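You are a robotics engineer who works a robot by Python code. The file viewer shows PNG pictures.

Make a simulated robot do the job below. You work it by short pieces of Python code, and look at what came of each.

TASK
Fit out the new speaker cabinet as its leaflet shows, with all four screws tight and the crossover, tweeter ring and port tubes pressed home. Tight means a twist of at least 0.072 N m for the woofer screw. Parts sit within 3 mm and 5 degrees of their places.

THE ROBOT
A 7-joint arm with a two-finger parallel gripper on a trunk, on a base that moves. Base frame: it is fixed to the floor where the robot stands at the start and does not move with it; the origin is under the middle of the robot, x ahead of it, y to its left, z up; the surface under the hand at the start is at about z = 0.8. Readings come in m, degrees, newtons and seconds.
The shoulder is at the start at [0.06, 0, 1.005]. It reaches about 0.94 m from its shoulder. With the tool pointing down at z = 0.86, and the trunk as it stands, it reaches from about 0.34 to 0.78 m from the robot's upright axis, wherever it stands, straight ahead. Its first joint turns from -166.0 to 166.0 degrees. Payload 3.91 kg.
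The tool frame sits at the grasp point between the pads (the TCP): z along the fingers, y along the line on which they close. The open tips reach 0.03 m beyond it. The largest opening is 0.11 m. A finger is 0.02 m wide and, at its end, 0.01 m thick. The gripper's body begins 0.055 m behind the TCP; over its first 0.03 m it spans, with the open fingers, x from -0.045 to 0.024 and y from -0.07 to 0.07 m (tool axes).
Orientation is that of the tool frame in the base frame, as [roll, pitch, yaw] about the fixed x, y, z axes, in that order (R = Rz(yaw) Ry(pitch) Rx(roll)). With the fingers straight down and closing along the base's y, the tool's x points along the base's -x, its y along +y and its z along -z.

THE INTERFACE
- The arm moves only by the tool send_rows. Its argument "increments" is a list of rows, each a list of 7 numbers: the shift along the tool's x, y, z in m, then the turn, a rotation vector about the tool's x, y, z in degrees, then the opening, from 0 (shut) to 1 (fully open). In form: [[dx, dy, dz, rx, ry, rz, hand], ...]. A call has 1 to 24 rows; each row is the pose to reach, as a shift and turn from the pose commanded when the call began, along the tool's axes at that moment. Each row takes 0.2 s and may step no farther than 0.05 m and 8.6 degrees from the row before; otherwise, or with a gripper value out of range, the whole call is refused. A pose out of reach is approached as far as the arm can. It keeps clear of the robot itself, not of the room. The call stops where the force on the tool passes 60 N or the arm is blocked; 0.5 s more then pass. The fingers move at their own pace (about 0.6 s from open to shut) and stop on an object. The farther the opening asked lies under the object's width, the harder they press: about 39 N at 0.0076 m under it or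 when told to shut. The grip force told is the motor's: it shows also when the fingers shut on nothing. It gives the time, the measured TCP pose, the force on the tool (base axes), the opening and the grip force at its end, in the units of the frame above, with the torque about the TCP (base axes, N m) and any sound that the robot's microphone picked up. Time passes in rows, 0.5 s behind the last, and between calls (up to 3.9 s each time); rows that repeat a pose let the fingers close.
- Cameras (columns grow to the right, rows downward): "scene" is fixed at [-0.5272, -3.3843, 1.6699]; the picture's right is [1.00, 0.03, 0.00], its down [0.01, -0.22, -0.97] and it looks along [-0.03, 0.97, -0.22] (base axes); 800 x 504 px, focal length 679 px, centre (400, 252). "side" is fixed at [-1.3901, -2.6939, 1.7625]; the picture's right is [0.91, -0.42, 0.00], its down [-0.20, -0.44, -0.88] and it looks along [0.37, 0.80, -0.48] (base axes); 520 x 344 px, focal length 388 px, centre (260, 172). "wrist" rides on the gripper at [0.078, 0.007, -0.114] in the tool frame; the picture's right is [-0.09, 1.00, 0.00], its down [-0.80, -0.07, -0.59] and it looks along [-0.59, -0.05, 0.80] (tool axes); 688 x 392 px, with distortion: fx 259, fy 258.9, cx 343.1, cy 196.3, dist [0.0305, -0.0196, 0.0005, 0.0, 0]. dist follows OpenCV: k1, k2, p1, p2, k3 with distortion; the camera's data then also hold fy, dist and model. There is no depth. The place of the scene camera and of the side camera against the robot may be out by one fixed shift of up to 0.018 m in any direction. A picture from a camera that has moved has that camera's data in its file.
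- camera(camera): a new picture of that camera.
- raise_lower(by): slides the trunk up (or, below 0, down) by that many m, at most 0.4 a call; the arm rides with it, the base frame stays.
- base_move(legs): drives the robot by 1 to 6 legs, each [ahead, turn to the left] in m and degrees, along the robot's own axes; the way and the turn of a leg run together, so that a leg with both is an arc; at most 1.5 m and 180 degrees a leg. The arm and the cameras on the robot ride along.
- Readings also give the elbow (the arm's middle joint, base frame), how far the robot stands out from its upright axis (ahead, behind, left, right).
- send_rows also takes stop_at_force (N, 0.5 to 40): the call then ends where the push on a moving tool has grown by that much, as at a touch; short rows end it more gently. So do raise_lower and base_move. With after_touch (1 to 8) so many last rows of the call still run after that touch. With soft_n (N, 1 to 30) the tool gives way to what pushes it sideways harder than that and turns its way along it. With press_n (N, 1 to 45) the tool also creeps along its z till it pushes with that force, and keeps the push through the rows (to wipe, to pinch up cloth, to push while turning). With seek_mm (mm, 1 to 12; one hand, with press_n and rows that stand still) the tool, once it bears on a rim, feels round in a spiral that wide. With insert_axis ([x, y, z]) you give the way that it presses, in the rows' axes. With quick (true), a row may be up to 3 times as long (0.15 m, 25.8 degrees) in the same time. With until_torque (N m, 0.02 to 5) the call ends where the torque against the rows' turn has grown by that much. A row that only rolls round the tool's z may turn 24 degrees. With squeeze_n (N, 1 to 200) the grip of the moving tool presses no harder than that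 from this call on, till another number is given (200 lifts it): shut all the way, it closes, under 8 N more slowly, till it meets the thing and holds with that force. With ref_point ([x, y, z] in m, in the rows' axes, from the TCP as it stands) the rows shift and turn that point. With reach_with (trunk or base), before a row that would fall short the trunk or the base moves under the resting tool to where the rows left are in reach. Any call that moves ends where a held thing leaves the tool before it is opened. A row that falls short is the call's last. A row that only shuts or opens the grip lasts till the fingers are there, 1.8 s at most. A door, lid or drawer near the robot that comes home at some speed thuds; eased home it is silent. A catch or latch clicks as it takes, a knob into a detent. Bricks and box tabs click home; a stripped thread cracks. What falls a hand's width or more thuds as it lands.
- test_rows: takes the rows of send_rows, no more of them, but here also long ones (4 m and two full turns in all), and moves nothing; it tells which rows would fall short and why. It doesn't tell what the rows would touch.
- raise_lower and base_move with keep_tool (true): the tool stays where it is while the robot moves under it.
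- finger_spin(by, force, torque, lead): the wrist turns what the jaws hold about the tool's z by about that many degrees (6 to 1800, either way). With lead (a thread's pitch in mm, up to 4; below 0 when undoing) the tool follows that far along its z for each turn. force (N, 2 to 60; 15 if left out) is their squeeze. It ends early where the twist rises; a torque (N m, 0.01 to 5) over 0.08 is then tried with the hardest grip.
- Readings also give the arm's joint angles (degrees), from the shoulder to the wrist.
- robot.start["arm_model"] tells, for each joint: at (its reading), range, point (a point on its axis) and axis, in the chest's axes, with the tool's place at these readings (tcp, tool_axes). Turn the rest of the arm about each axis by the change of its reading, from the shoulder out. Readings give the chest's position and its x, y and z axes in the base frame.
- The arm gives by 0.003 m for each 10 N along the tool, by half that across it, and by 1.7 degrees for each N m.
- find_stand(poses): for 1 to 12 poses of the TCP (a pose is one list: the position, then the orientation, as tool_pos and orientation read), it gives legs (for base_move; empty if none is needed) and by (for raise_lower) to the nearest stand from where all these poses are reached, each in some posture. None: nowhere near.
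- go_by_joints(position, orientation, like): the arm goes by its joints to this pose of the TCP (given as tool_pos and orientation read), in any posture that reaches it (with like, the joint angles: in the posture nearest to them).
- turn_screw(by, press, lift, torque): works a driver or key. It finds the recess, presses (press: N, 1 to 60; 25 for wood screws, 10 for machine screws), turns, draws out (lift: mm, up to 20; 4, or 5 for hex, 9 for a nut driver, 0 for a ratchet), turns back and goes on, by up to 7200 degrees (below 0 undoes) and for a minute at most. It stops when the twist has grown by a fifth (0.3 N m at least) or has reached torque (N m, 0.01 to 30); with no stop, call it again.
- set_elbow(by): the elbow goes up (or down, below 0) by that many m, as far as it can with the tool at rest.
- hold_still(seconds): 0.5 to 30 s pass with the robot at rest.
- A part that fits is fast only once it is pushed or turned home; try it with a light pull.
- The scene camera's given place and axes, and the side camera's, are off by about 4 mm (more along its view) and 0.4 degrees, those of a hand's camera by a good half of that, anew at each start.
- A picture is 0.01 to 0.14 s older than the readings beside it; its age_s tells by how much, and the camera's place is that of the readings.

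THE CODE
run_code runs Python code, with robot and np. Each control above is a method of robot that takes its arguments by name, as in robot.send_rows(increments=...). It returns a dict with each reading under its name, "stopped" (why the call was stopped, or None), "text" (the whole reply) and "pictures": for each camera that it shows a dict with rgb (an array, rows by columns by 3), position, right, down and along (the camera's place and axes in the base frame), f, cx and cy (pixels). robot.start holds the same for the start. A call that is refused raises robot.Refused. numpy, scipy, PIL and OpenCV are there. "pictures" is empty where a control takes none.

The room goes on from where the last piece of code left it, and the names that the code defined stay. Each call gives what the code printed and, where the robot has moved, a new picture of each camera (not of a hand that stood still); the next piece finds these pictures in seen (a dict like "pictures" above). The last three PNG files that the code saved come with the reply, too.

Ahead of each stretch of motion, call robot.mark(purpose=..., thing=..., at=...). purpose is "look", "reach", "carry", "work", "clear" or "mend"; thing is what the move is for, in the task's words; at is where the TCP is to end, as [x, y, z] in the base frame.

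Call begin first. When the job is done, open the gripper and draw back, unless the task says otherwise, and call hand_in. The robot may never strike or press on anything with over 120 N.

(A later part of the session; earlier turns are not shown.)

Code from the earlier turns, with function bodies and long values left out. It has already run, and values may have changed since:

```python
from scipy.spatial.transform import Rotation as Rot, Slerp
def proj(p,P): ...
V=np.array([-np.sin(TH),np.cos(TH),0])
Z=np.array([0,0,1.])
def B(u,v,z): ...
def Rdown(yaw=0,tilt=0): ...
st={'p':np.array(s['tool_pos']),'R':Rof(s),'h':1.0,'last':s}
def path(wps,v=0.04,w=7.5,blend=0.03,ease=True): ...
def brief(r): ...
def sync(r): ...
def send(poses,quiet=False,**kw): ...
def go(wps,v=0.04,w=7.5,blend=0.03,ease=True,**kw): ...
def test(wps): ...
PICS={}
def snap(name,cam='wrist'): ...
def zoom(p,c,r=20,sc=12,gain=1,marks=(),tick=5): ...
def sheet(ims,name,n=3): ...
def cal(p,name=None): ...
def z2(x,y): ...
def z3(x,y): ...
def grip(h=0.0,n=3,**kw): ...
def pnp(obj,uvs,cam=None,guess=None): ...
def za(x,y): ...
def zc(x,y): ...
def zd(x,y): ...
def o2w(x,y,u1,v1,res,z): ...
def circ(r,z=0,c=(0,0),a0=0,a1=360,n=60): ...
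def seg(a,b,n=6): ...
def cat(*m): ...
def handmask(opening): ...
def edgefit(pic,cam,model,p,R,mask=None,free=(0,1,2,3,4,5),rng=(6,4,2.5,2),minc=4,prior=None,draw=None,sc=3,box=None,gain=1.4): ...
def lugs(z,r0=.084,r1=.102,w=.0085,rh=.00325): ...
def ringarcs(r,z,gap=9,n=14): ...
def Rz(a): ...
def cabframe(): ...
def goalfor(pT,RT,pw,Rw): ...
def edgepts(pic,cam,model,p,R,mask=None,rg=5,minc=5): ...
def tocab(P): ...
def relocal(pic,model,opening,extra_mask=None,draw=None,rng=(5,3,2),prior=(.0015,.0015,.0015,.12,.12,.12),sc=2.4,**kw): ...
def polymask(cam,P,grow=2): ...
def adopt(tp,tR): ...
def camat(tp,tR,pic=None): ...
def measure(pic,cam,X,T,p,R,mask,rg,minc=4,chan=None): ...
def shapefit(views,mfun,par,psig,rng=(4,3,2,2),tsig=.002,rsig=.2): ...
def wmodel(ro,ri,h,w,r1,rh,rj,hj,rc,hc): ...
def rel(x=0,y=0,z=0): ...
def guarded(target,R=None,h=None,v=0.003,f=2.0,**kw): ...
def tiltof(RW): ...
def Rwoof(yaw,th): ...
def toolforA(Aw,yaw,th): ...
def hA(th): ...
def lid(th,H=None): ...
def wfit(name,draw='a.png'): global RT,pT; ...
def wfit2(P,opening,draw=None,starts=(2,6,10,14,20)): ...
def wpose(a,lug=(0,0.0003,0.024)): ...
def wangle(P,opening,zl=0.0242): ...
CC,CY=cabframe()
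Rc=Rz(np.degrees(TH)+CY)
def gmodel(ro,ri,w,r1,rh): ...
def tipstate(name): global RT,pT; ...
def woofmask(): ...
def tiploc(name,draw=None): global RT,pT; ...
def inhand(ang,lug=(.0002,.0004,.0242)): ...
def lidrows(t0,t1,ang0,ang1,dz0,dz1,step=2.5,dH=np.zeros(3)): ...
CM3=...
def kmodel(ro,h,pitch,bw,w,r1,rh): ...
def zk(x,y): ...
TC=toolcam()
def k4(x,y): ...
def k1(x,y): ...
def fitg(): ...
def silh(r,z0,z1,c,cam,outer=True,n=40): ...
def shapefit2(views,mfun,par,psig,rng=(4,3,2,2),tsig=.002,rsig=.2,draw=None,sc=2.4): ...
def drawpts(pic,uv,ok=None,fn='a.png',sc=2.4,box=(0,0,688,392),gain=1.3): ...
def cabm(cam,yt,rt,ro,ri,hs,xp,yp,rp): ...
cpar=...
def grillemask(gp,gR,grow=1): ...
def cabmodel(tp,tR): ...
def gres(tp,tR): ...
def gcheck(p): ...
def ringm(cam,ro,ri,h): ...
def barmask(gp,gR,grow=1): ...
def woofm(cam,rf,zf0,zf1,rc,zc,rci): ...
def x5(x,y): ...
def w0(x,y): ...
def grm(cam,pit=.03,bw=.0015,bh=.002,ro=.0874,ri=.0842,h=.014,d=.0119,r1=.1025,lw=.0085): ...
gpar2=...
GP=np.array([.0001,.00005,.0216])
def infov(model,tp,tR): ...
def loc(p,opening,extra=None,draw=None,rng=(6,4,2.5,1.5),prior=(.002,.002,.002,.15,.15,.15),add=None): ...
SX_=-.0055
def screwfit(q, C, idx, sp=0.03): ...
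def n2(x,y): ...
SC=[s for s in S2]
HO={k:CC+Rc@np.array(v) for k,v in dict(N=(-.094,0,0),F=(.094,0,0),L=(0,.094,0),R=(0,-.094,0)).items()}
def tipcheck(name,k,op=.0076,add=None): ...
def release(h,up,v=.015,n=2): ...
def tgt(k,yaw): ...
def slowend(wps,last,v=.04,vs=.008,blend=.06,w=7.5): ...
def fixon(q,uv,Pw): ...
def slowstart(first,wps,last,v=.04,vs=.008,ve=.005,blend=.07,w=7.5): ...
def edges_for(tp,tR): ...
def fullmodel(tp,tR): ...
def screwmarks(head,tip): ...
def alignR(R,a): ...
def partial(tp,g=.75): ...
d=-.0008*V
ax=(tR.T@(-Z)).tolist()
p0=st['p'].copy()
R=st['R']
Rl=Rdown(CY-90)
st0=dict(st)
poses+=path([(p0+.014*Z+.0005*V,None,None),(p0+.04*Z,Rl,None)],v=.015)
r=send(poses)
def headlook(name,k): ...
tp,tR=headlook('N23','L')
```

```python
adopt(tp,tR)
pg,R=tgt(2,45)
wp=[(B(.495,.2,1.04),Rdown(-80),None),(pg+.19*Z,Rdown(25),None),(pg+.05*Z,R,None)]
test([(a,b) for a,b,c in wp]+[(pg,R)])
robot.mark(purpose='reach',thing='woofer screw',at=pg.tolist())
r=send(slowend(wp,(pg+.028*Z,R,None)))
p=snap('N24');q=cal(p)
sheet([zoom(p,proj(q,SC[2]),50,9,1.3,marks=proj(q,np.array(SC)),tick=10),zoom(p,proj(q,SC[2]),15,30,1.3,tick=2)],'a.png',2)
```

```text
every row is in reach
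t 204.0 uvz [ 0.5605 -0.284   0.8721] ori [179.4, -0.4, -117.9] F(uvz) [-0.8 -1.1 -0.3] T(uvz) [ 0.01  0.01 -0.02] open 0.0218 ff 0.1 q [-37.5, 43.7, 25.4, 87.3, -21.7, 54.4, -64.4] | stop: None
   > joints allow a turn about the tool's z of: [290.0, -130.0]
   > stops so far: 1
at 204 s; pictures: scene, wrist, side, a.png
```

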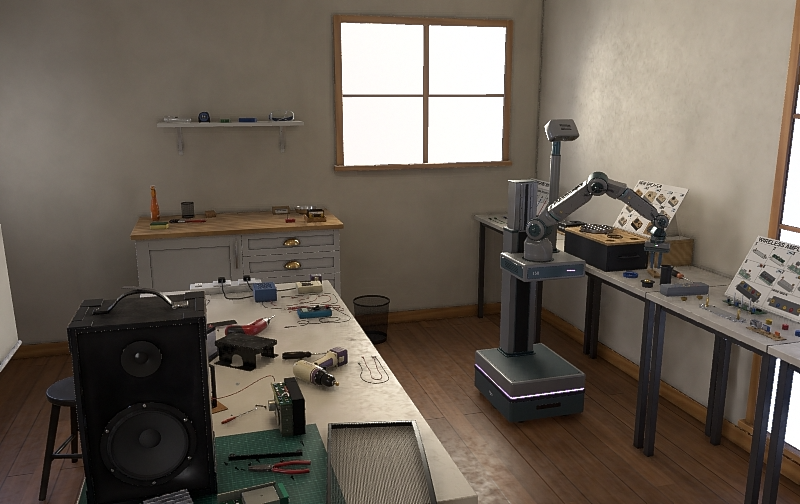

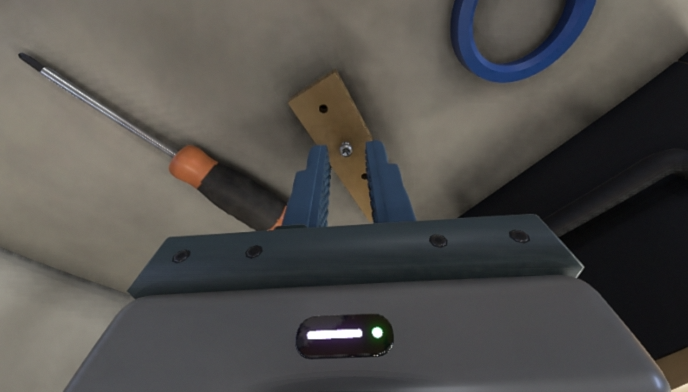

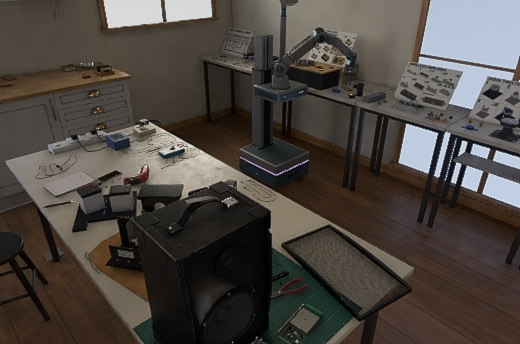

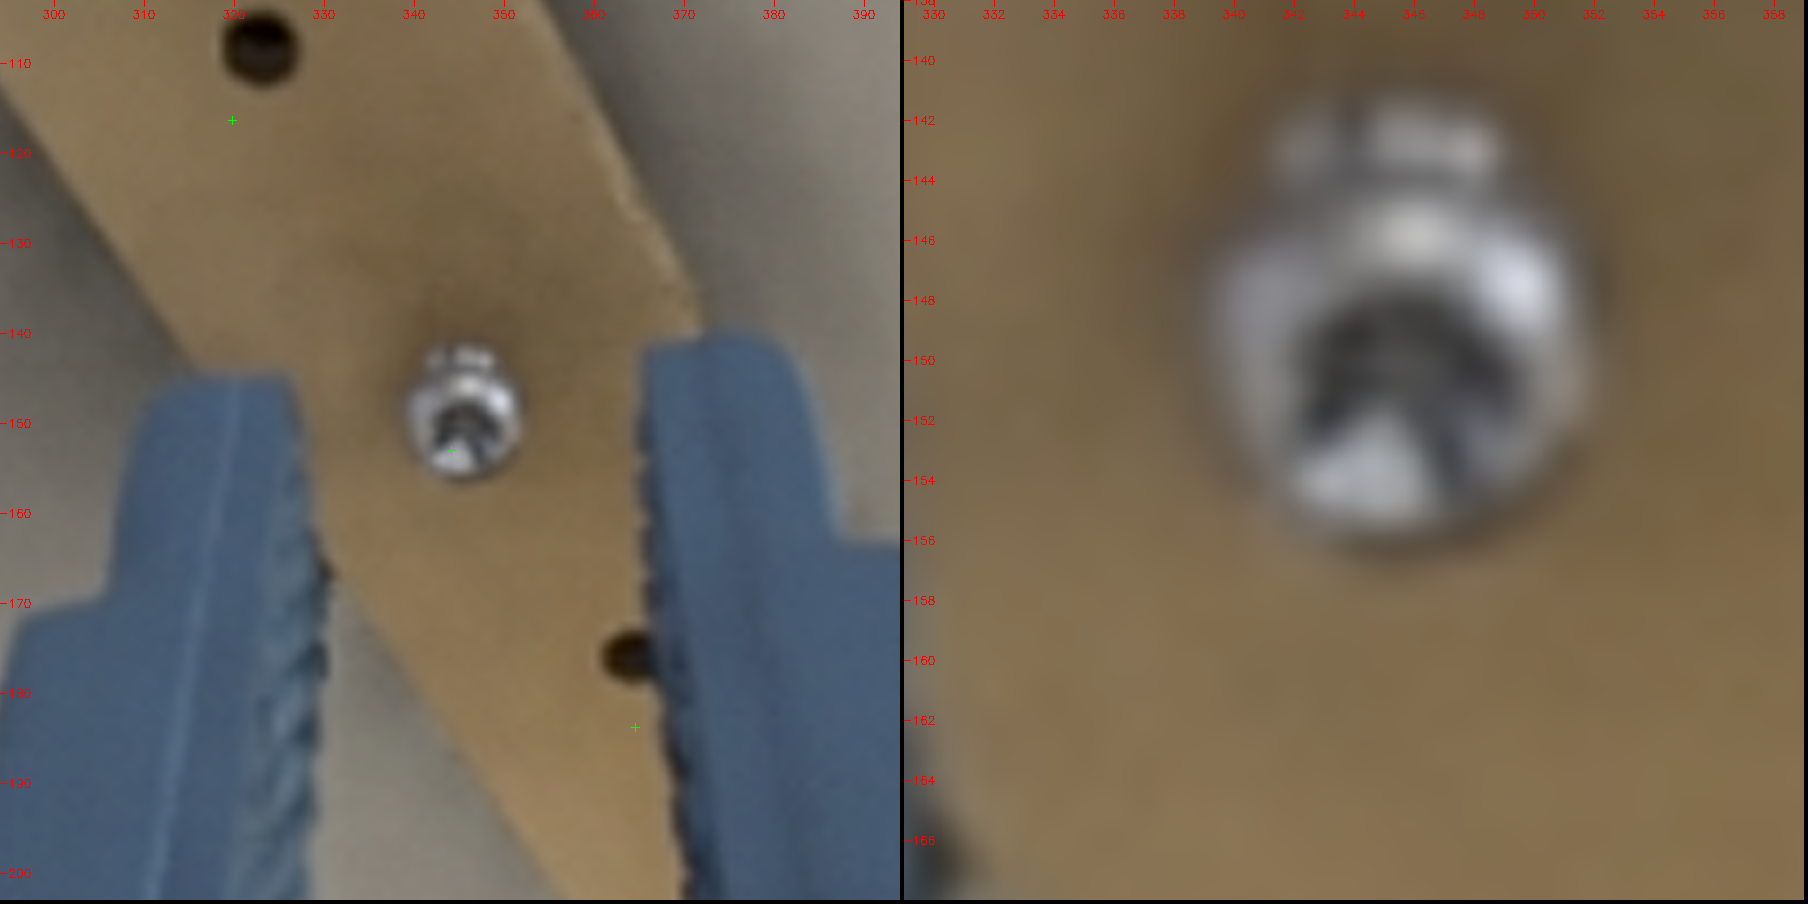

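```python
tp,tR=fixon(q,(345.6,151.2),SC[2])
adopt(tp,tR)
r=go([(pg+.016*Z,R,None),(pg,R,None)],v=.007,blend=.008)
def atgrip(name):
    p=snap(name);c=proj(TC,np.array([SX_,0,.0225]))
    sheet([zoom(p,c,60,8,1.3,marks=[c],tick=10),zoom(p,c,12,40,1.3,marks=[c],tick=2)],'a.png',2);return p,cal(p)
p,q=atgrip('N25')
```

```text
in tool [-5.7 -1.2 49.5] tool minus cmd [-0.4  0.7 -1. ] rot [ 0.04  0.61 -0.15]
t 205.3 uvz [ 0.5599 -0.285   0.8464] ori [-179.7, 0.2, -117.9] F(uvz) [-0.4 -0.3 -0.3] T(uvz) [ 0.02 -0.02  0.04] open 0.0218 ff 0.0 q [-37.6, 45.5, 24.7, 88.8, -22.7, 50.3, -63.8] | stop: None
   > joints allow a turn about the tool's z of: [290.0, -130.0]
   > stops so far: 1
at 205 s; pictures: scene, wrist, side, a.png
```

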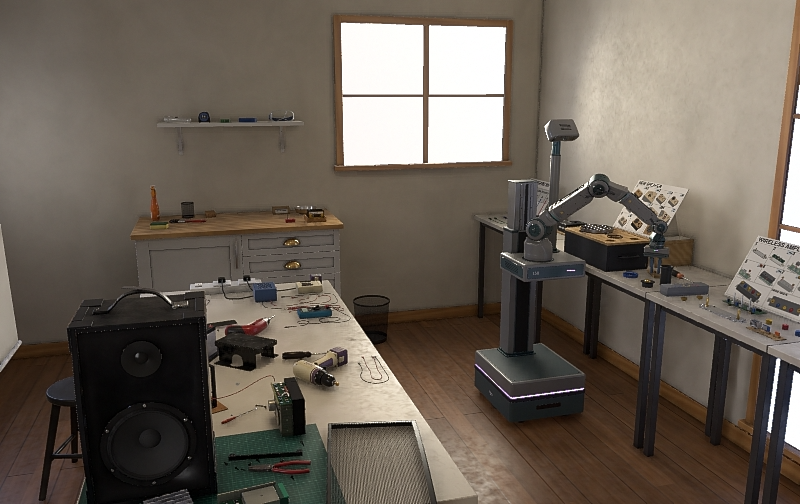

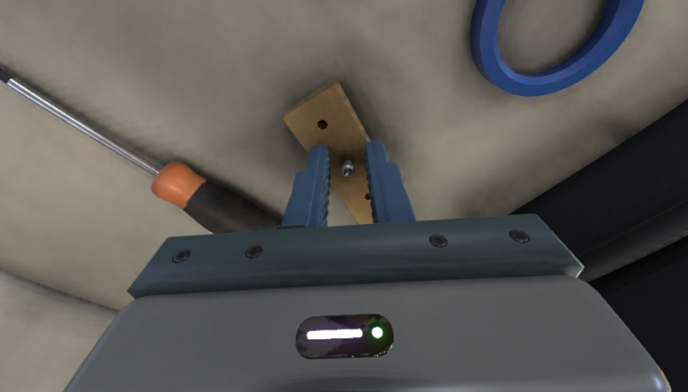

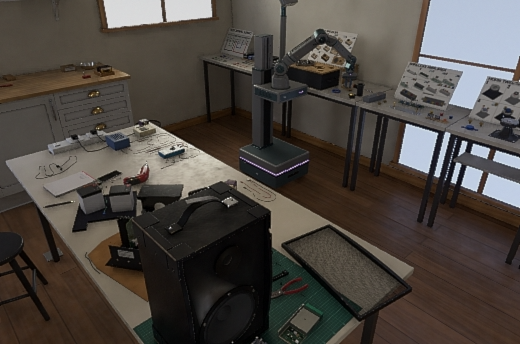

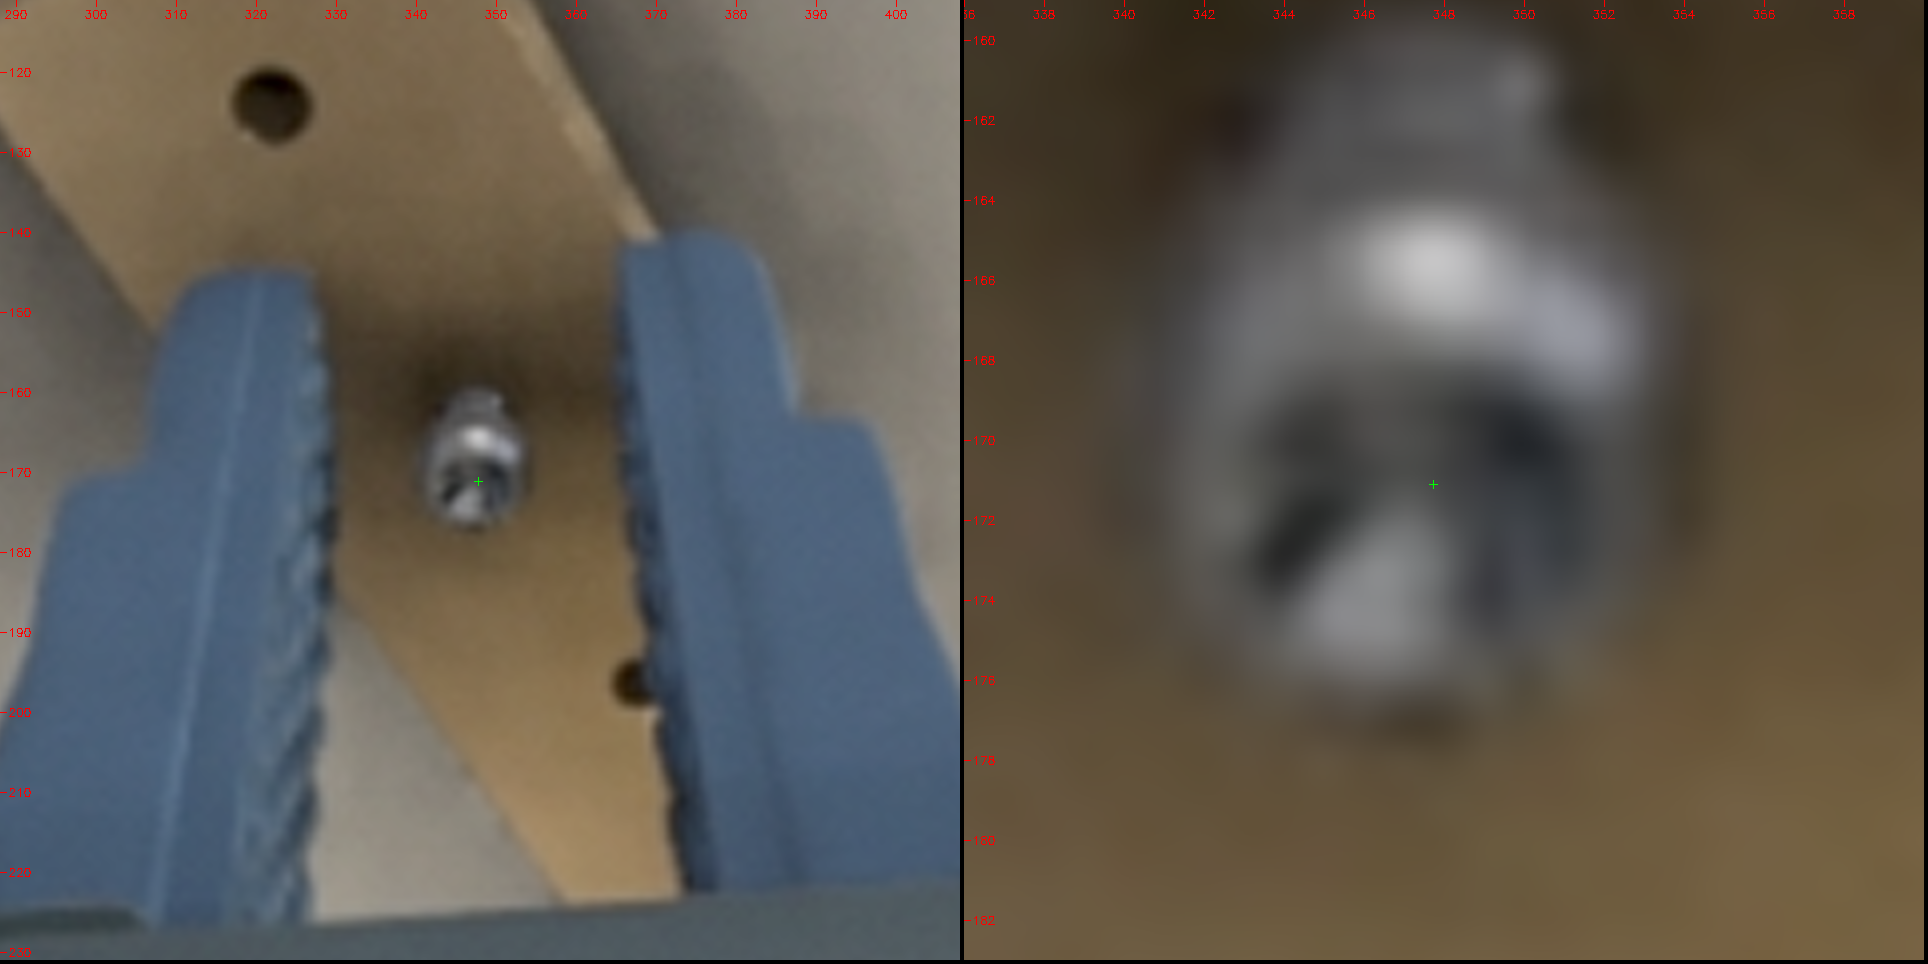

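```python
r=grip(0,2)
robot.mark(purpose='carry',thing='woofer screw',at=(HO['F']+.043*Z).tolist())
p0=st['p'].copy()
r=send(slowstart((p0+.016*Z,None,None),[(p0+.07*Z,None,None)],None,v=.03,vs=.0055))
p=snap('N26')
sheet([zoom(p,(347,162),16,28,1.2,tick=2),zoom(p,(347,162),16,28,1.6,tick=2,marks=screwmarks((-.006,0,.0225),(-.006,0,.0427)))],'a.png',2)
```

```text
t 206.1 uvz [ 0.558  -0.2837  0.8454] ori [-179.7, 0.2, -117.9] F(uvz) [0.6 0.3 1.1] T(uvz) [-0.04  0.01  0.  ] open 0.0076 ff 38.6 q [-37.5, 45.4, 24.7, 89.0, -22.7, 50.2, -63.8] | stop: None
   > mean force: [-0.01, 0.21, 0.21]
   > joints allow a turn about the tool's z of: [290.0, -130.0]
   > stops so far: 1
t 207.8 uvz [ 0.5628 -0.2836  0.9155] ori [-179.7, 0.1, -117.9] F(uvz) [-0.   0.9 -0.1] T(uvz) [-0.02 -0.02 -0.01] open 0.0076 ff 39.3 q [-36.5, 40.3, 27.1, 85.9, -20.2, 58.3, -65.6] | stop: None
   > joints allow a turn about the tool's z of: [290.0, -130.0]
   > stops so far: 1
at 208 s; pictures: scene, wrist, side, a.png
```

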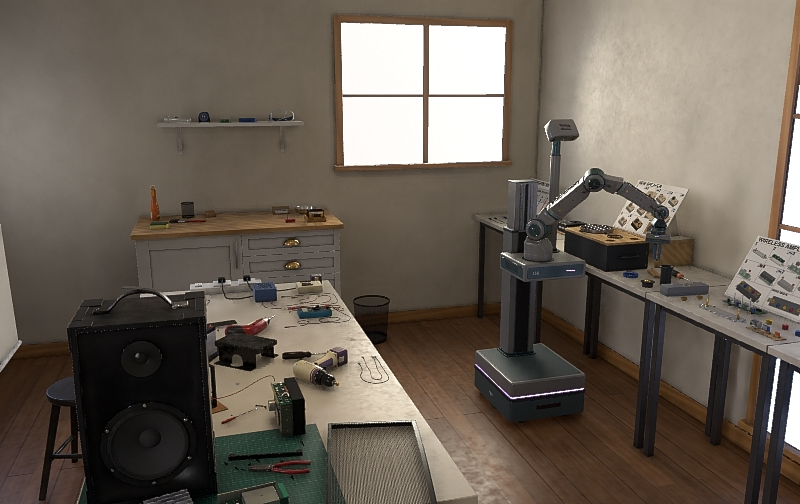

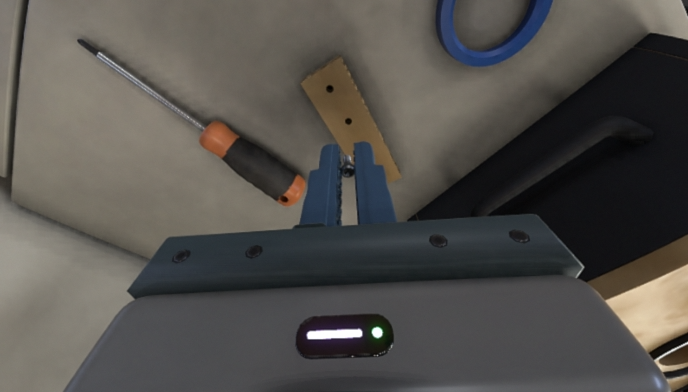

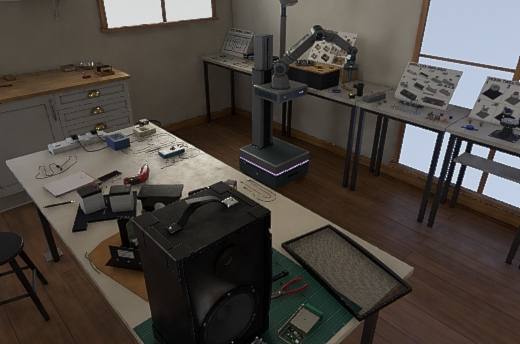

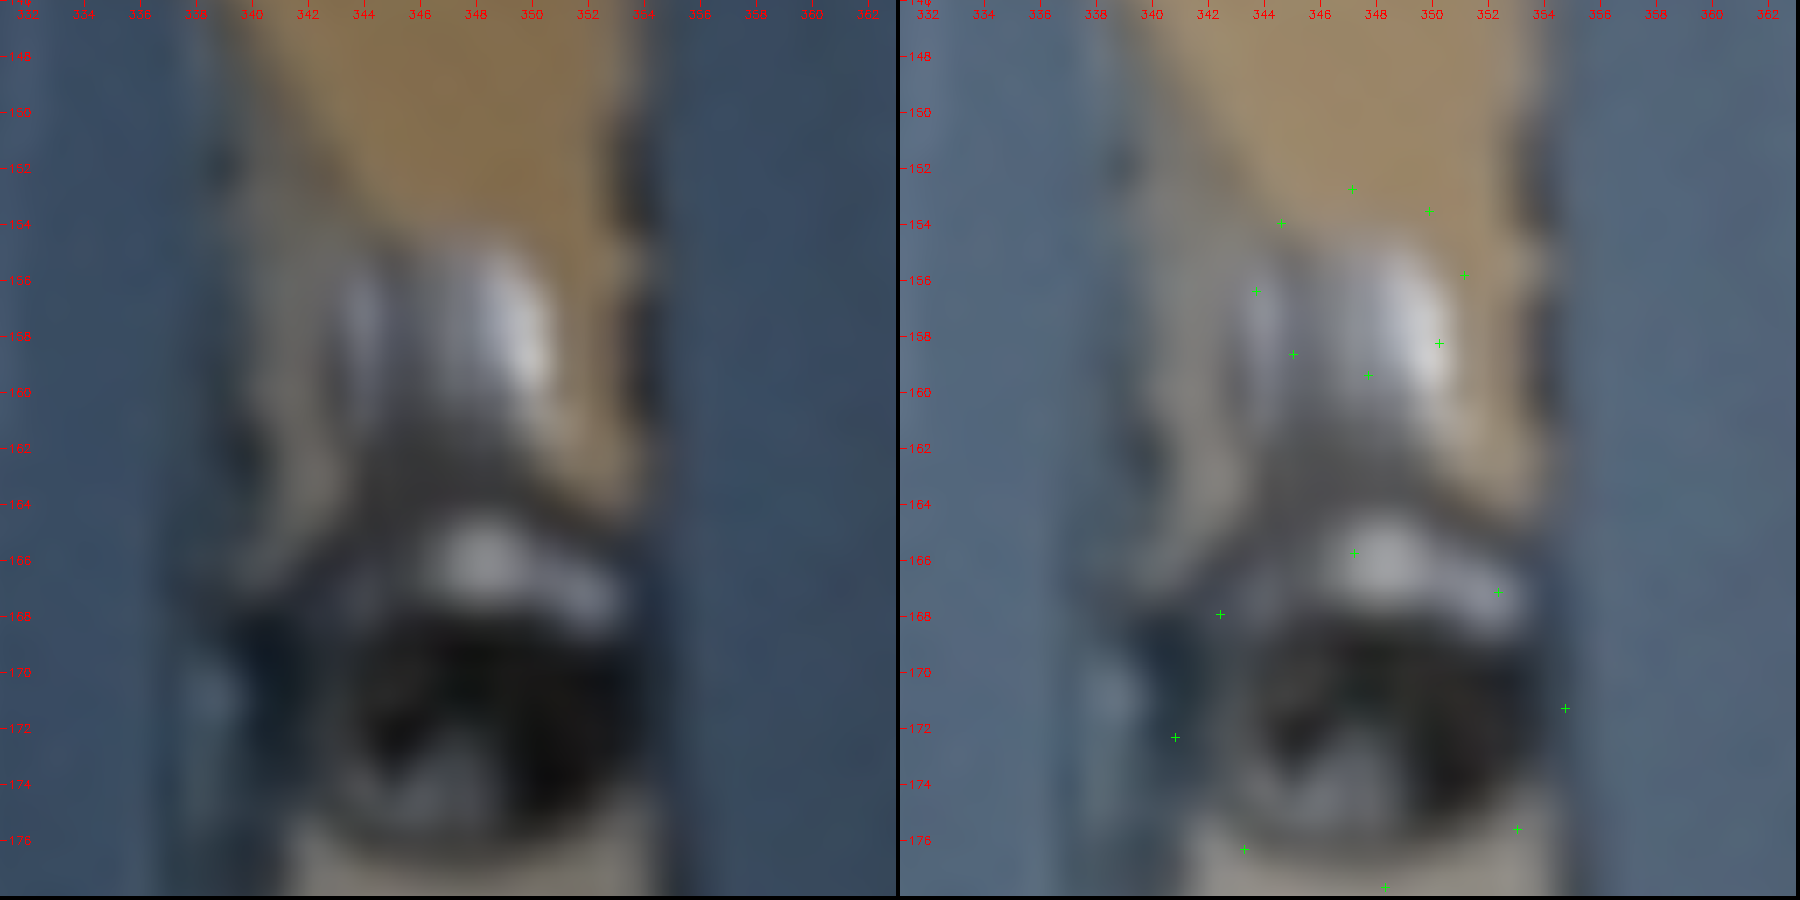

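```python
tipT=np.array([-.0068,-.0004,.0427])
R=alignR(Rdown(CY+180),[-.03,-.02,1]);pg=HO['F']-R@tipT
wp=[(B(.56,-.275,1.04),Rdown(75),None),(pg+.058*Z-.012*V,R,None),(pg+.03*Z,R,None)]
test([(a,b) for a,b,c in wp]+[(pg,R)])
r=send(slowend(wp,(pg+.0135*Z,R,None),vs=.004))
tp,tR=tipcheck('N27','F')
```

```text
every row is in reach
t 210.9 uvz [ 0.5722 -0.0286  1.0474] ori [179.9, -1.3, -25.0] F(uvz) [0.4 0.1 0.7] T(uvz) [-0.01 -0.04  0.04] open 0.0076 ff 39.2 q [-38.2, 25.7, 56.9, 96.2, -23.7, 69.8, -126.4] | stop: None
   > joints allow a turn about the tool's z of: [320.0, -80.0]
   > stops so far: 1
t 213.6 uvz [0.5872 0.1504 1.0076] ori [178.9, -2.0, 17.5] F(uvz) [-0.5  0.6  0.2] T(uvz) [ 0.01  0.02 -0.02] open 0.0076 ff 39.4 q [-57.7, 34.9, 63.1, 96.6, -35.2, 68.5, -139.9] | stop: None
   > joints allow a turn about the tool's z of: [340.0, -50.0]
   > stops so far: 1
reloc: tool [0.5908 0.1485 1.009 ] minus cmd (mm) [ 0.8 -1.   2.4] rot vs cmd (uvz) [-0.   -0.26 -0.81] rms 0.3 135
tip vs hole [ 0.9564 -0.9005 15.9055]
at 214 s; pictures: scene, wrist, side, a.png, b.png
```

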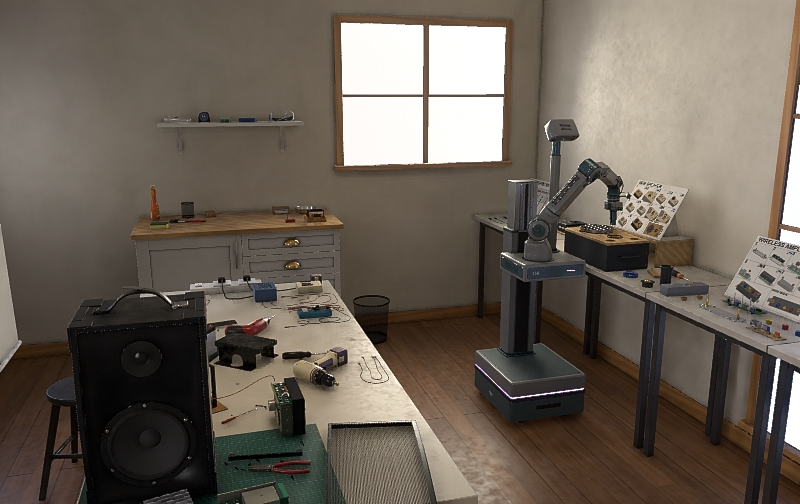

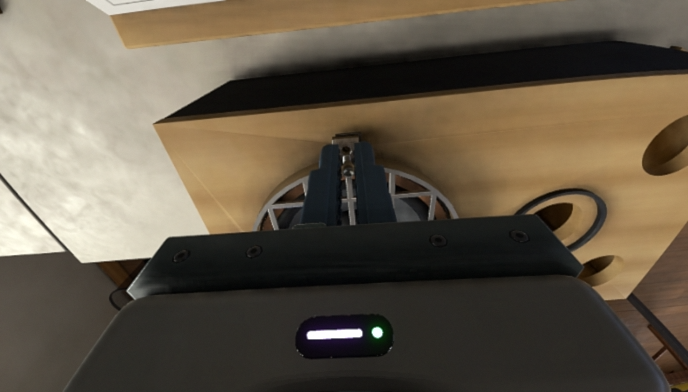

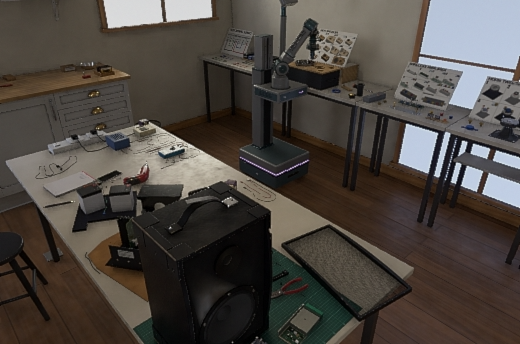

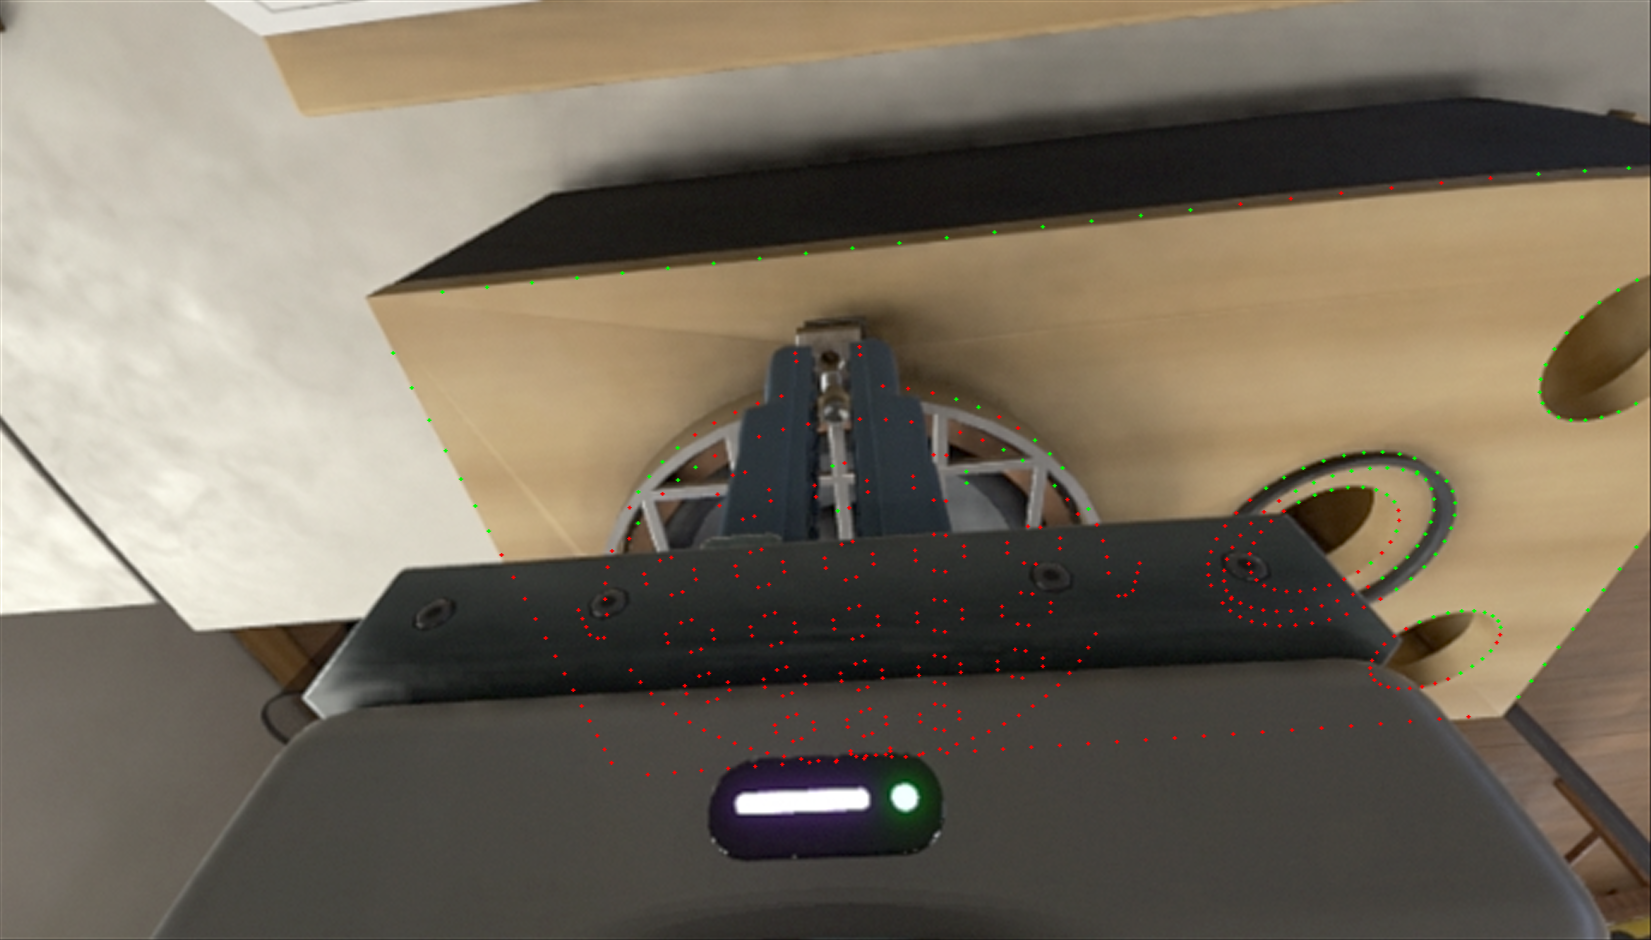

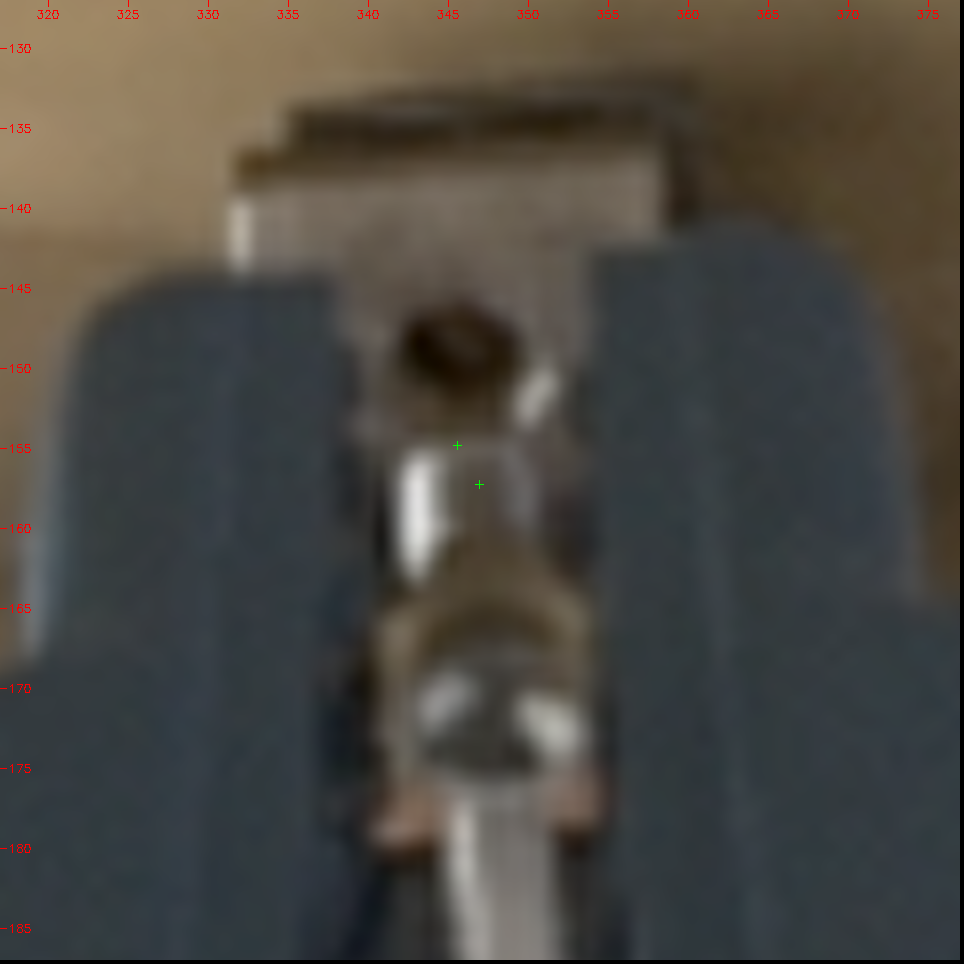

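```python
p=PICS['N27']
def cabonly(tp,tR,top=()):
    c=tocab(camat(tp,tR)['position']);a,b=cabm(c,*cpar);n0=(np.abs(CM3[0][:,2])<1e-6).sum();E=edges_for(tp,tR);E=(E[0].copy(),E[1])
    if 'F' in top: E[0][E[0][:,0]>.1219,2]=0
    if 'R' in top: E[0][E[0][:,1]<-.3,2]=0
    return cat((a[n0:],b[n0:]),E,(CM3[0][CM3[0][:,2]>1e-6],CM3[1][CM3[0][:,2]>1e-6]))
def loc2(p,op,top=(),draw='a.png',rng=(6,4,2.5,1.5),extra=None):
    q=cal(p);return relocal(p,infov(cabonly(q['tp'],q['tR'],top),q['tp'],q['tR']),op,extra,draw=draw,rng=rng,prior=(.003,.003,.003,.15,.15,.15))
tp,tR=loc2(p,.0076,'F');q=camat(tp,tR)
print('tip vs hole',(tocab(tp+tR@tipT)-tocab(HO['F']))*1e3)
def grfit(p,q,op):
    c=tocab(q['position']);pp,RR,e,n=edgefit(p,q,grm(c-GP,.03,*gpar2),CC+Rc@GP,Rc,handmask(op),free=(0,1,5),rng=(3,2,1.5))
    print('grille',(tocab(pp)*1e3).round(2),Rot.from_matrix(Rc.T@RR).as_rotvec(degrees=True).round(2),e,n);return pp,RR
grfit(p,q,.0076)
p23=PICS['N23'];grfit(p23,camat(*loc2(p23,.0218,draw=None)),.0218)
p9=PICS['N9'];grfit(p9,camat(*loc2(p9,.0215,draw=None)),.0215)
mk_=[proj(q,CC+Rc@np.array([.1025,yy,z])) for z in(0,.004,.007,.01) for yy in(-.0085,.0085)]+[proj(q,HO['F']+.01*Z+Rc@(circ(.0035,n=8)[0][k])) for k in range(8)]
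sheet([zoom(p,(346,146),20,24,1.5,marks=mk_,tick=5)],'b.png',1)
```

```text
reloc: tool [0.5878 0.1485 1.0091] minus cmd (mm) [-2.2 -1.   2.5] rot vs cmd (uvz) [ 0.08 -0.5  -0.21] rms 0.13 122
tip vs hole [-1.8609 -0.9299 15.9344]
grille [ 1.02 -0.54 21.6 ] [0.   0.   0.23] 0.2665820233844237 29
reloc: tool [0.4896 0.2446 1.0278] minus cmd (mm) [-100.4   95.1   21.2] rot vs cmd (uvz) [-0.6   2.73 89.67] rms 0.06 38
grille [ 0.53  0.04 21.6 ] [0.  0.  0.1] 0.2930256759537172 59
reloc: tool [0.39   0.1461 1.0272] minus cmd (mm) [-200.1   -3.4   20.6] rot vs cmd (uvz) [ -2.3    2.07 179.94] rms 0.13 135
grille [ 0.36 -0.35 21.6 ] [ 0.    0.   -0.02] 0.26839760101606364 46
at 214 s; pictures: a.png, b.png
```

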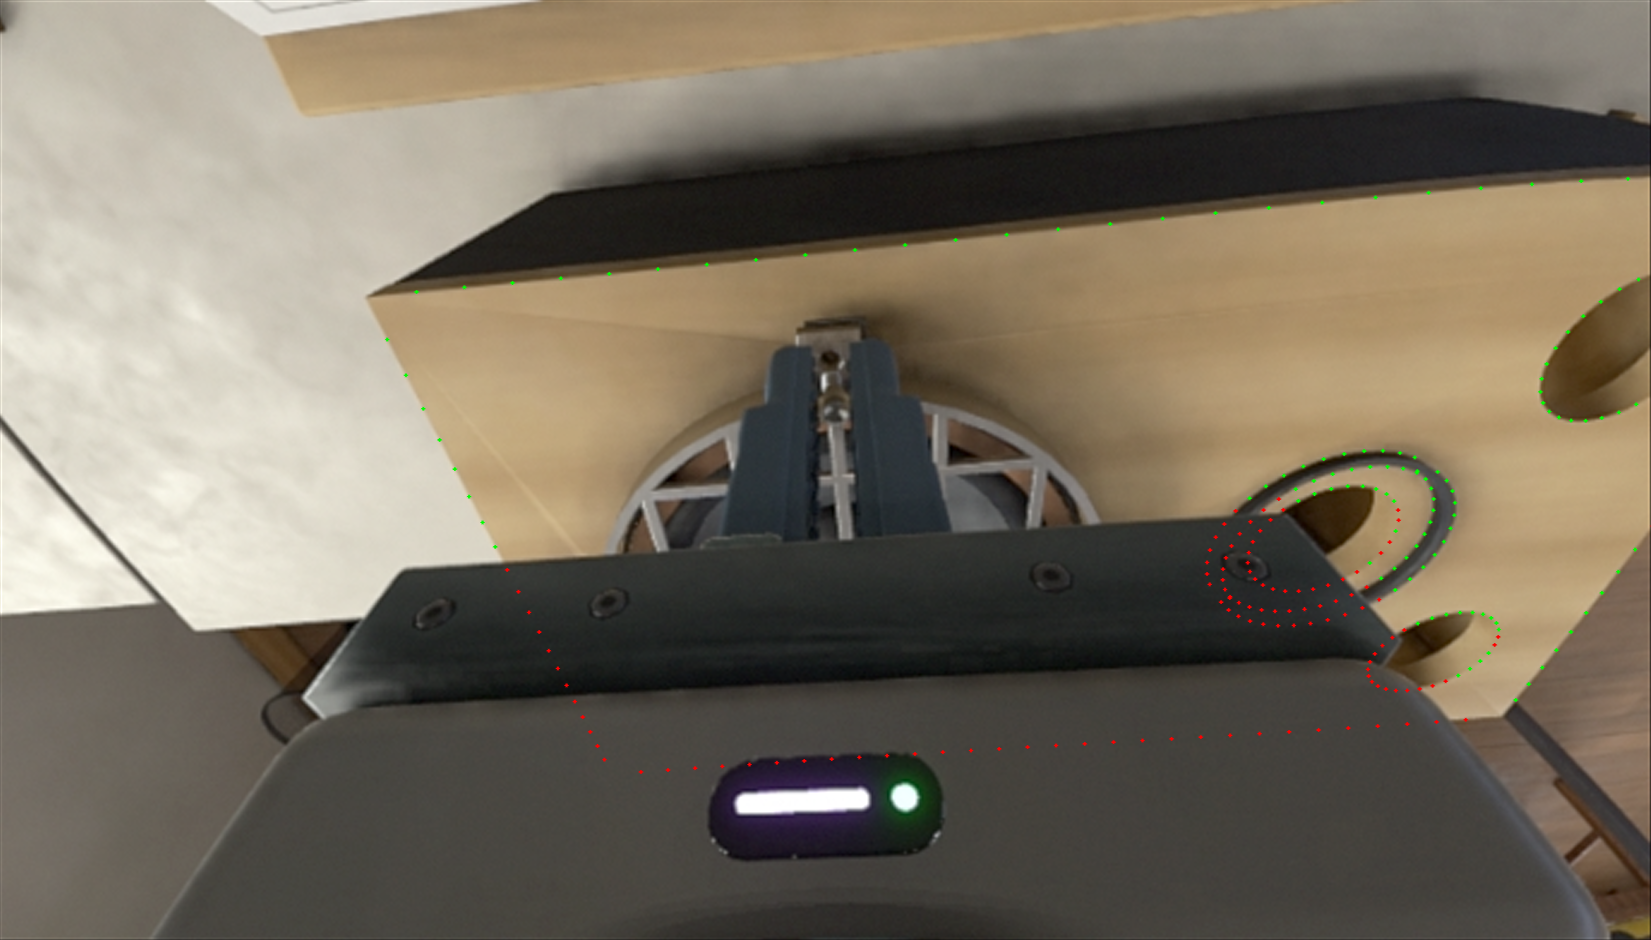

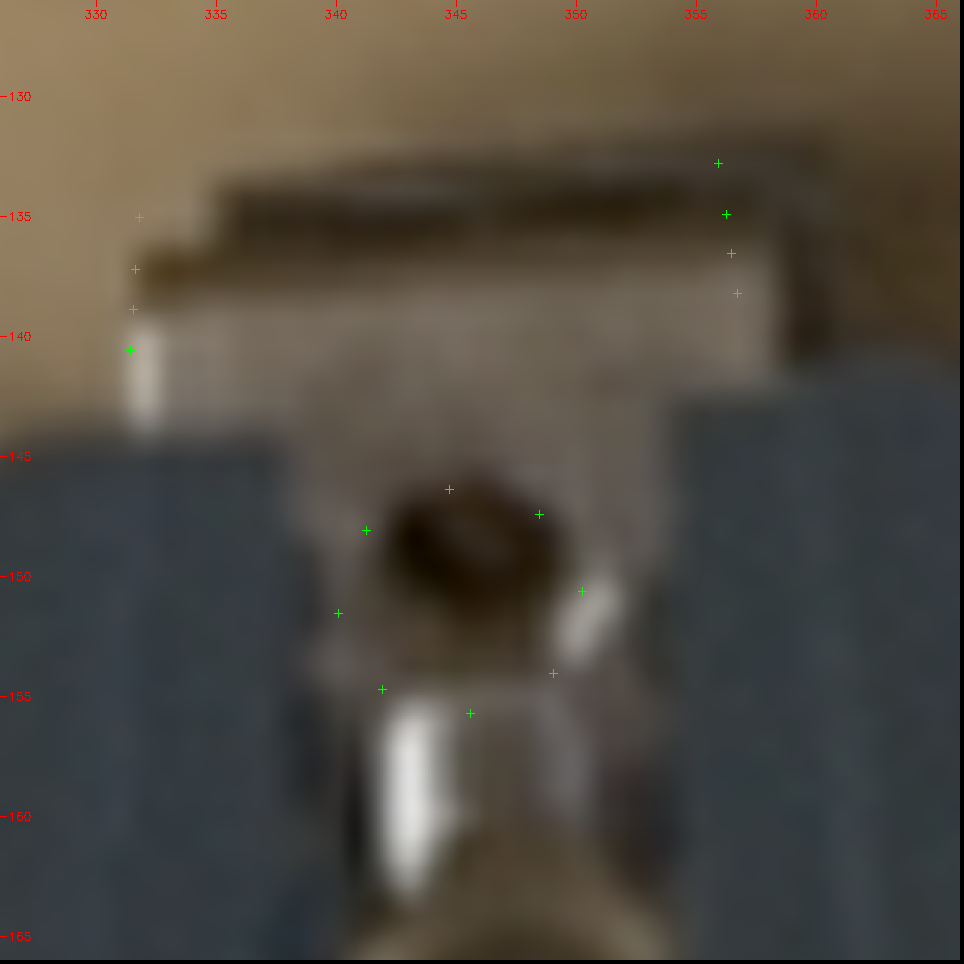

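```python
def grmask(q,pp,RR,grow=1):
    return grillemask((pp-q['tp'])@q['tR'],q['tR'].T@RR,grow)
CK=cat(circ(.0812,.0073,n=120),circ(.0732,.0073,n=120),circ(.0615,.0016,n=100))
def wfit(name,op,top=(),fn=None):
    p=PICS[name];q=camat(*loc2(p,op,top,draw=None));pp,RR=grfit(p,q,op)
    pw,Rw,e,n=edgefit(p,q,CK,CC+.0054*Z,Rc,handmask(op)|grmask(q,pp,RR,0),free=(0,1),rng=(3,2,1.2),draw=fn,sc=5,gain=1.6)
    print(name,'woofer',(tocab(pw)*1e3).round(2),e,n);return q
wfit('K9',.0774);wfit('N9',.0215,fn='a.png');wfit('N23',.0218,fn='b.png');wfit('N27',.0076,'F',fn='c.png');wfit('N12',.0076)
pass
```

```text
reloc: tool [0.4746 0.1473 1.0562] minus cmd (mm) [-115.4   -2.2   49.6] rot vs cmd (uvz) [ -3.64   1.79 179.6 ] rms 0.11 191
grille [ 0.3  -0.15 21.6 ] [0.   0.   0.04] 0.22551833818418374 203
K9 woofer [-0.23 -0.02  5.4 ] 0.18753437952130536 100
reloc: tool [0.39   0.1461 1.0272] minus cmd (mm) [-200.1   -3.4   20.6] rot vs cmd (uvz) [ -2.3    2.07 179.94] rms 0.13 135
grille [ 0.36 -0.35 21.6 ] [ 0.    0.   -0.02] 0.26839760101606364 46
N9 woofer [ 0.34 -0.04  5.4 ] 0.09559885790717085 14
reloc: tool [0.4896 0.2446 1.0278] minus cmd (mm) [-100.4   95.1   21.2] rot vs cmd (uvz) [-0.6   2.73 89.67] rms 0.06 38
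grille [ 0.53  0.04 21.6 ] [0.  0.  0.1] 0.2930256759537172 59
N23 woofer [ 0.2  -0.48  5.4 ] 0.1003653390897628 16
reloc: tool [0.5878 0.1485 1.0091] minus cmd (mm) [-2.2 -1.   2.5] rot vs cmd (uvz) [ 0.08 -0.5  -0.21] rms 0.13 122
grille [ 1.02 -0.54 21.6 ] [0.   0.   0.23] 0.2665820233844237 29
N27 woofer [ 0.36 -0.29  5.4 ] 0.07261751211713349 15
reloc: tool [0.4908 0.247  1.0087] minus cmd (mm) [-99.2  97.5   2.1] rot vs cmd (uvz) [-0.2   2.54 89.96] rms 0.05 34
grille [ 1.15  0.27 21.6 ] [0.   0.   0.36] 0.23882115895487477 34
N12 woofer [ 0.49 -0.22  5.4 ] 0.07733921908852753 14
at 214 s; pictures: a.png, b.png, c.png
```

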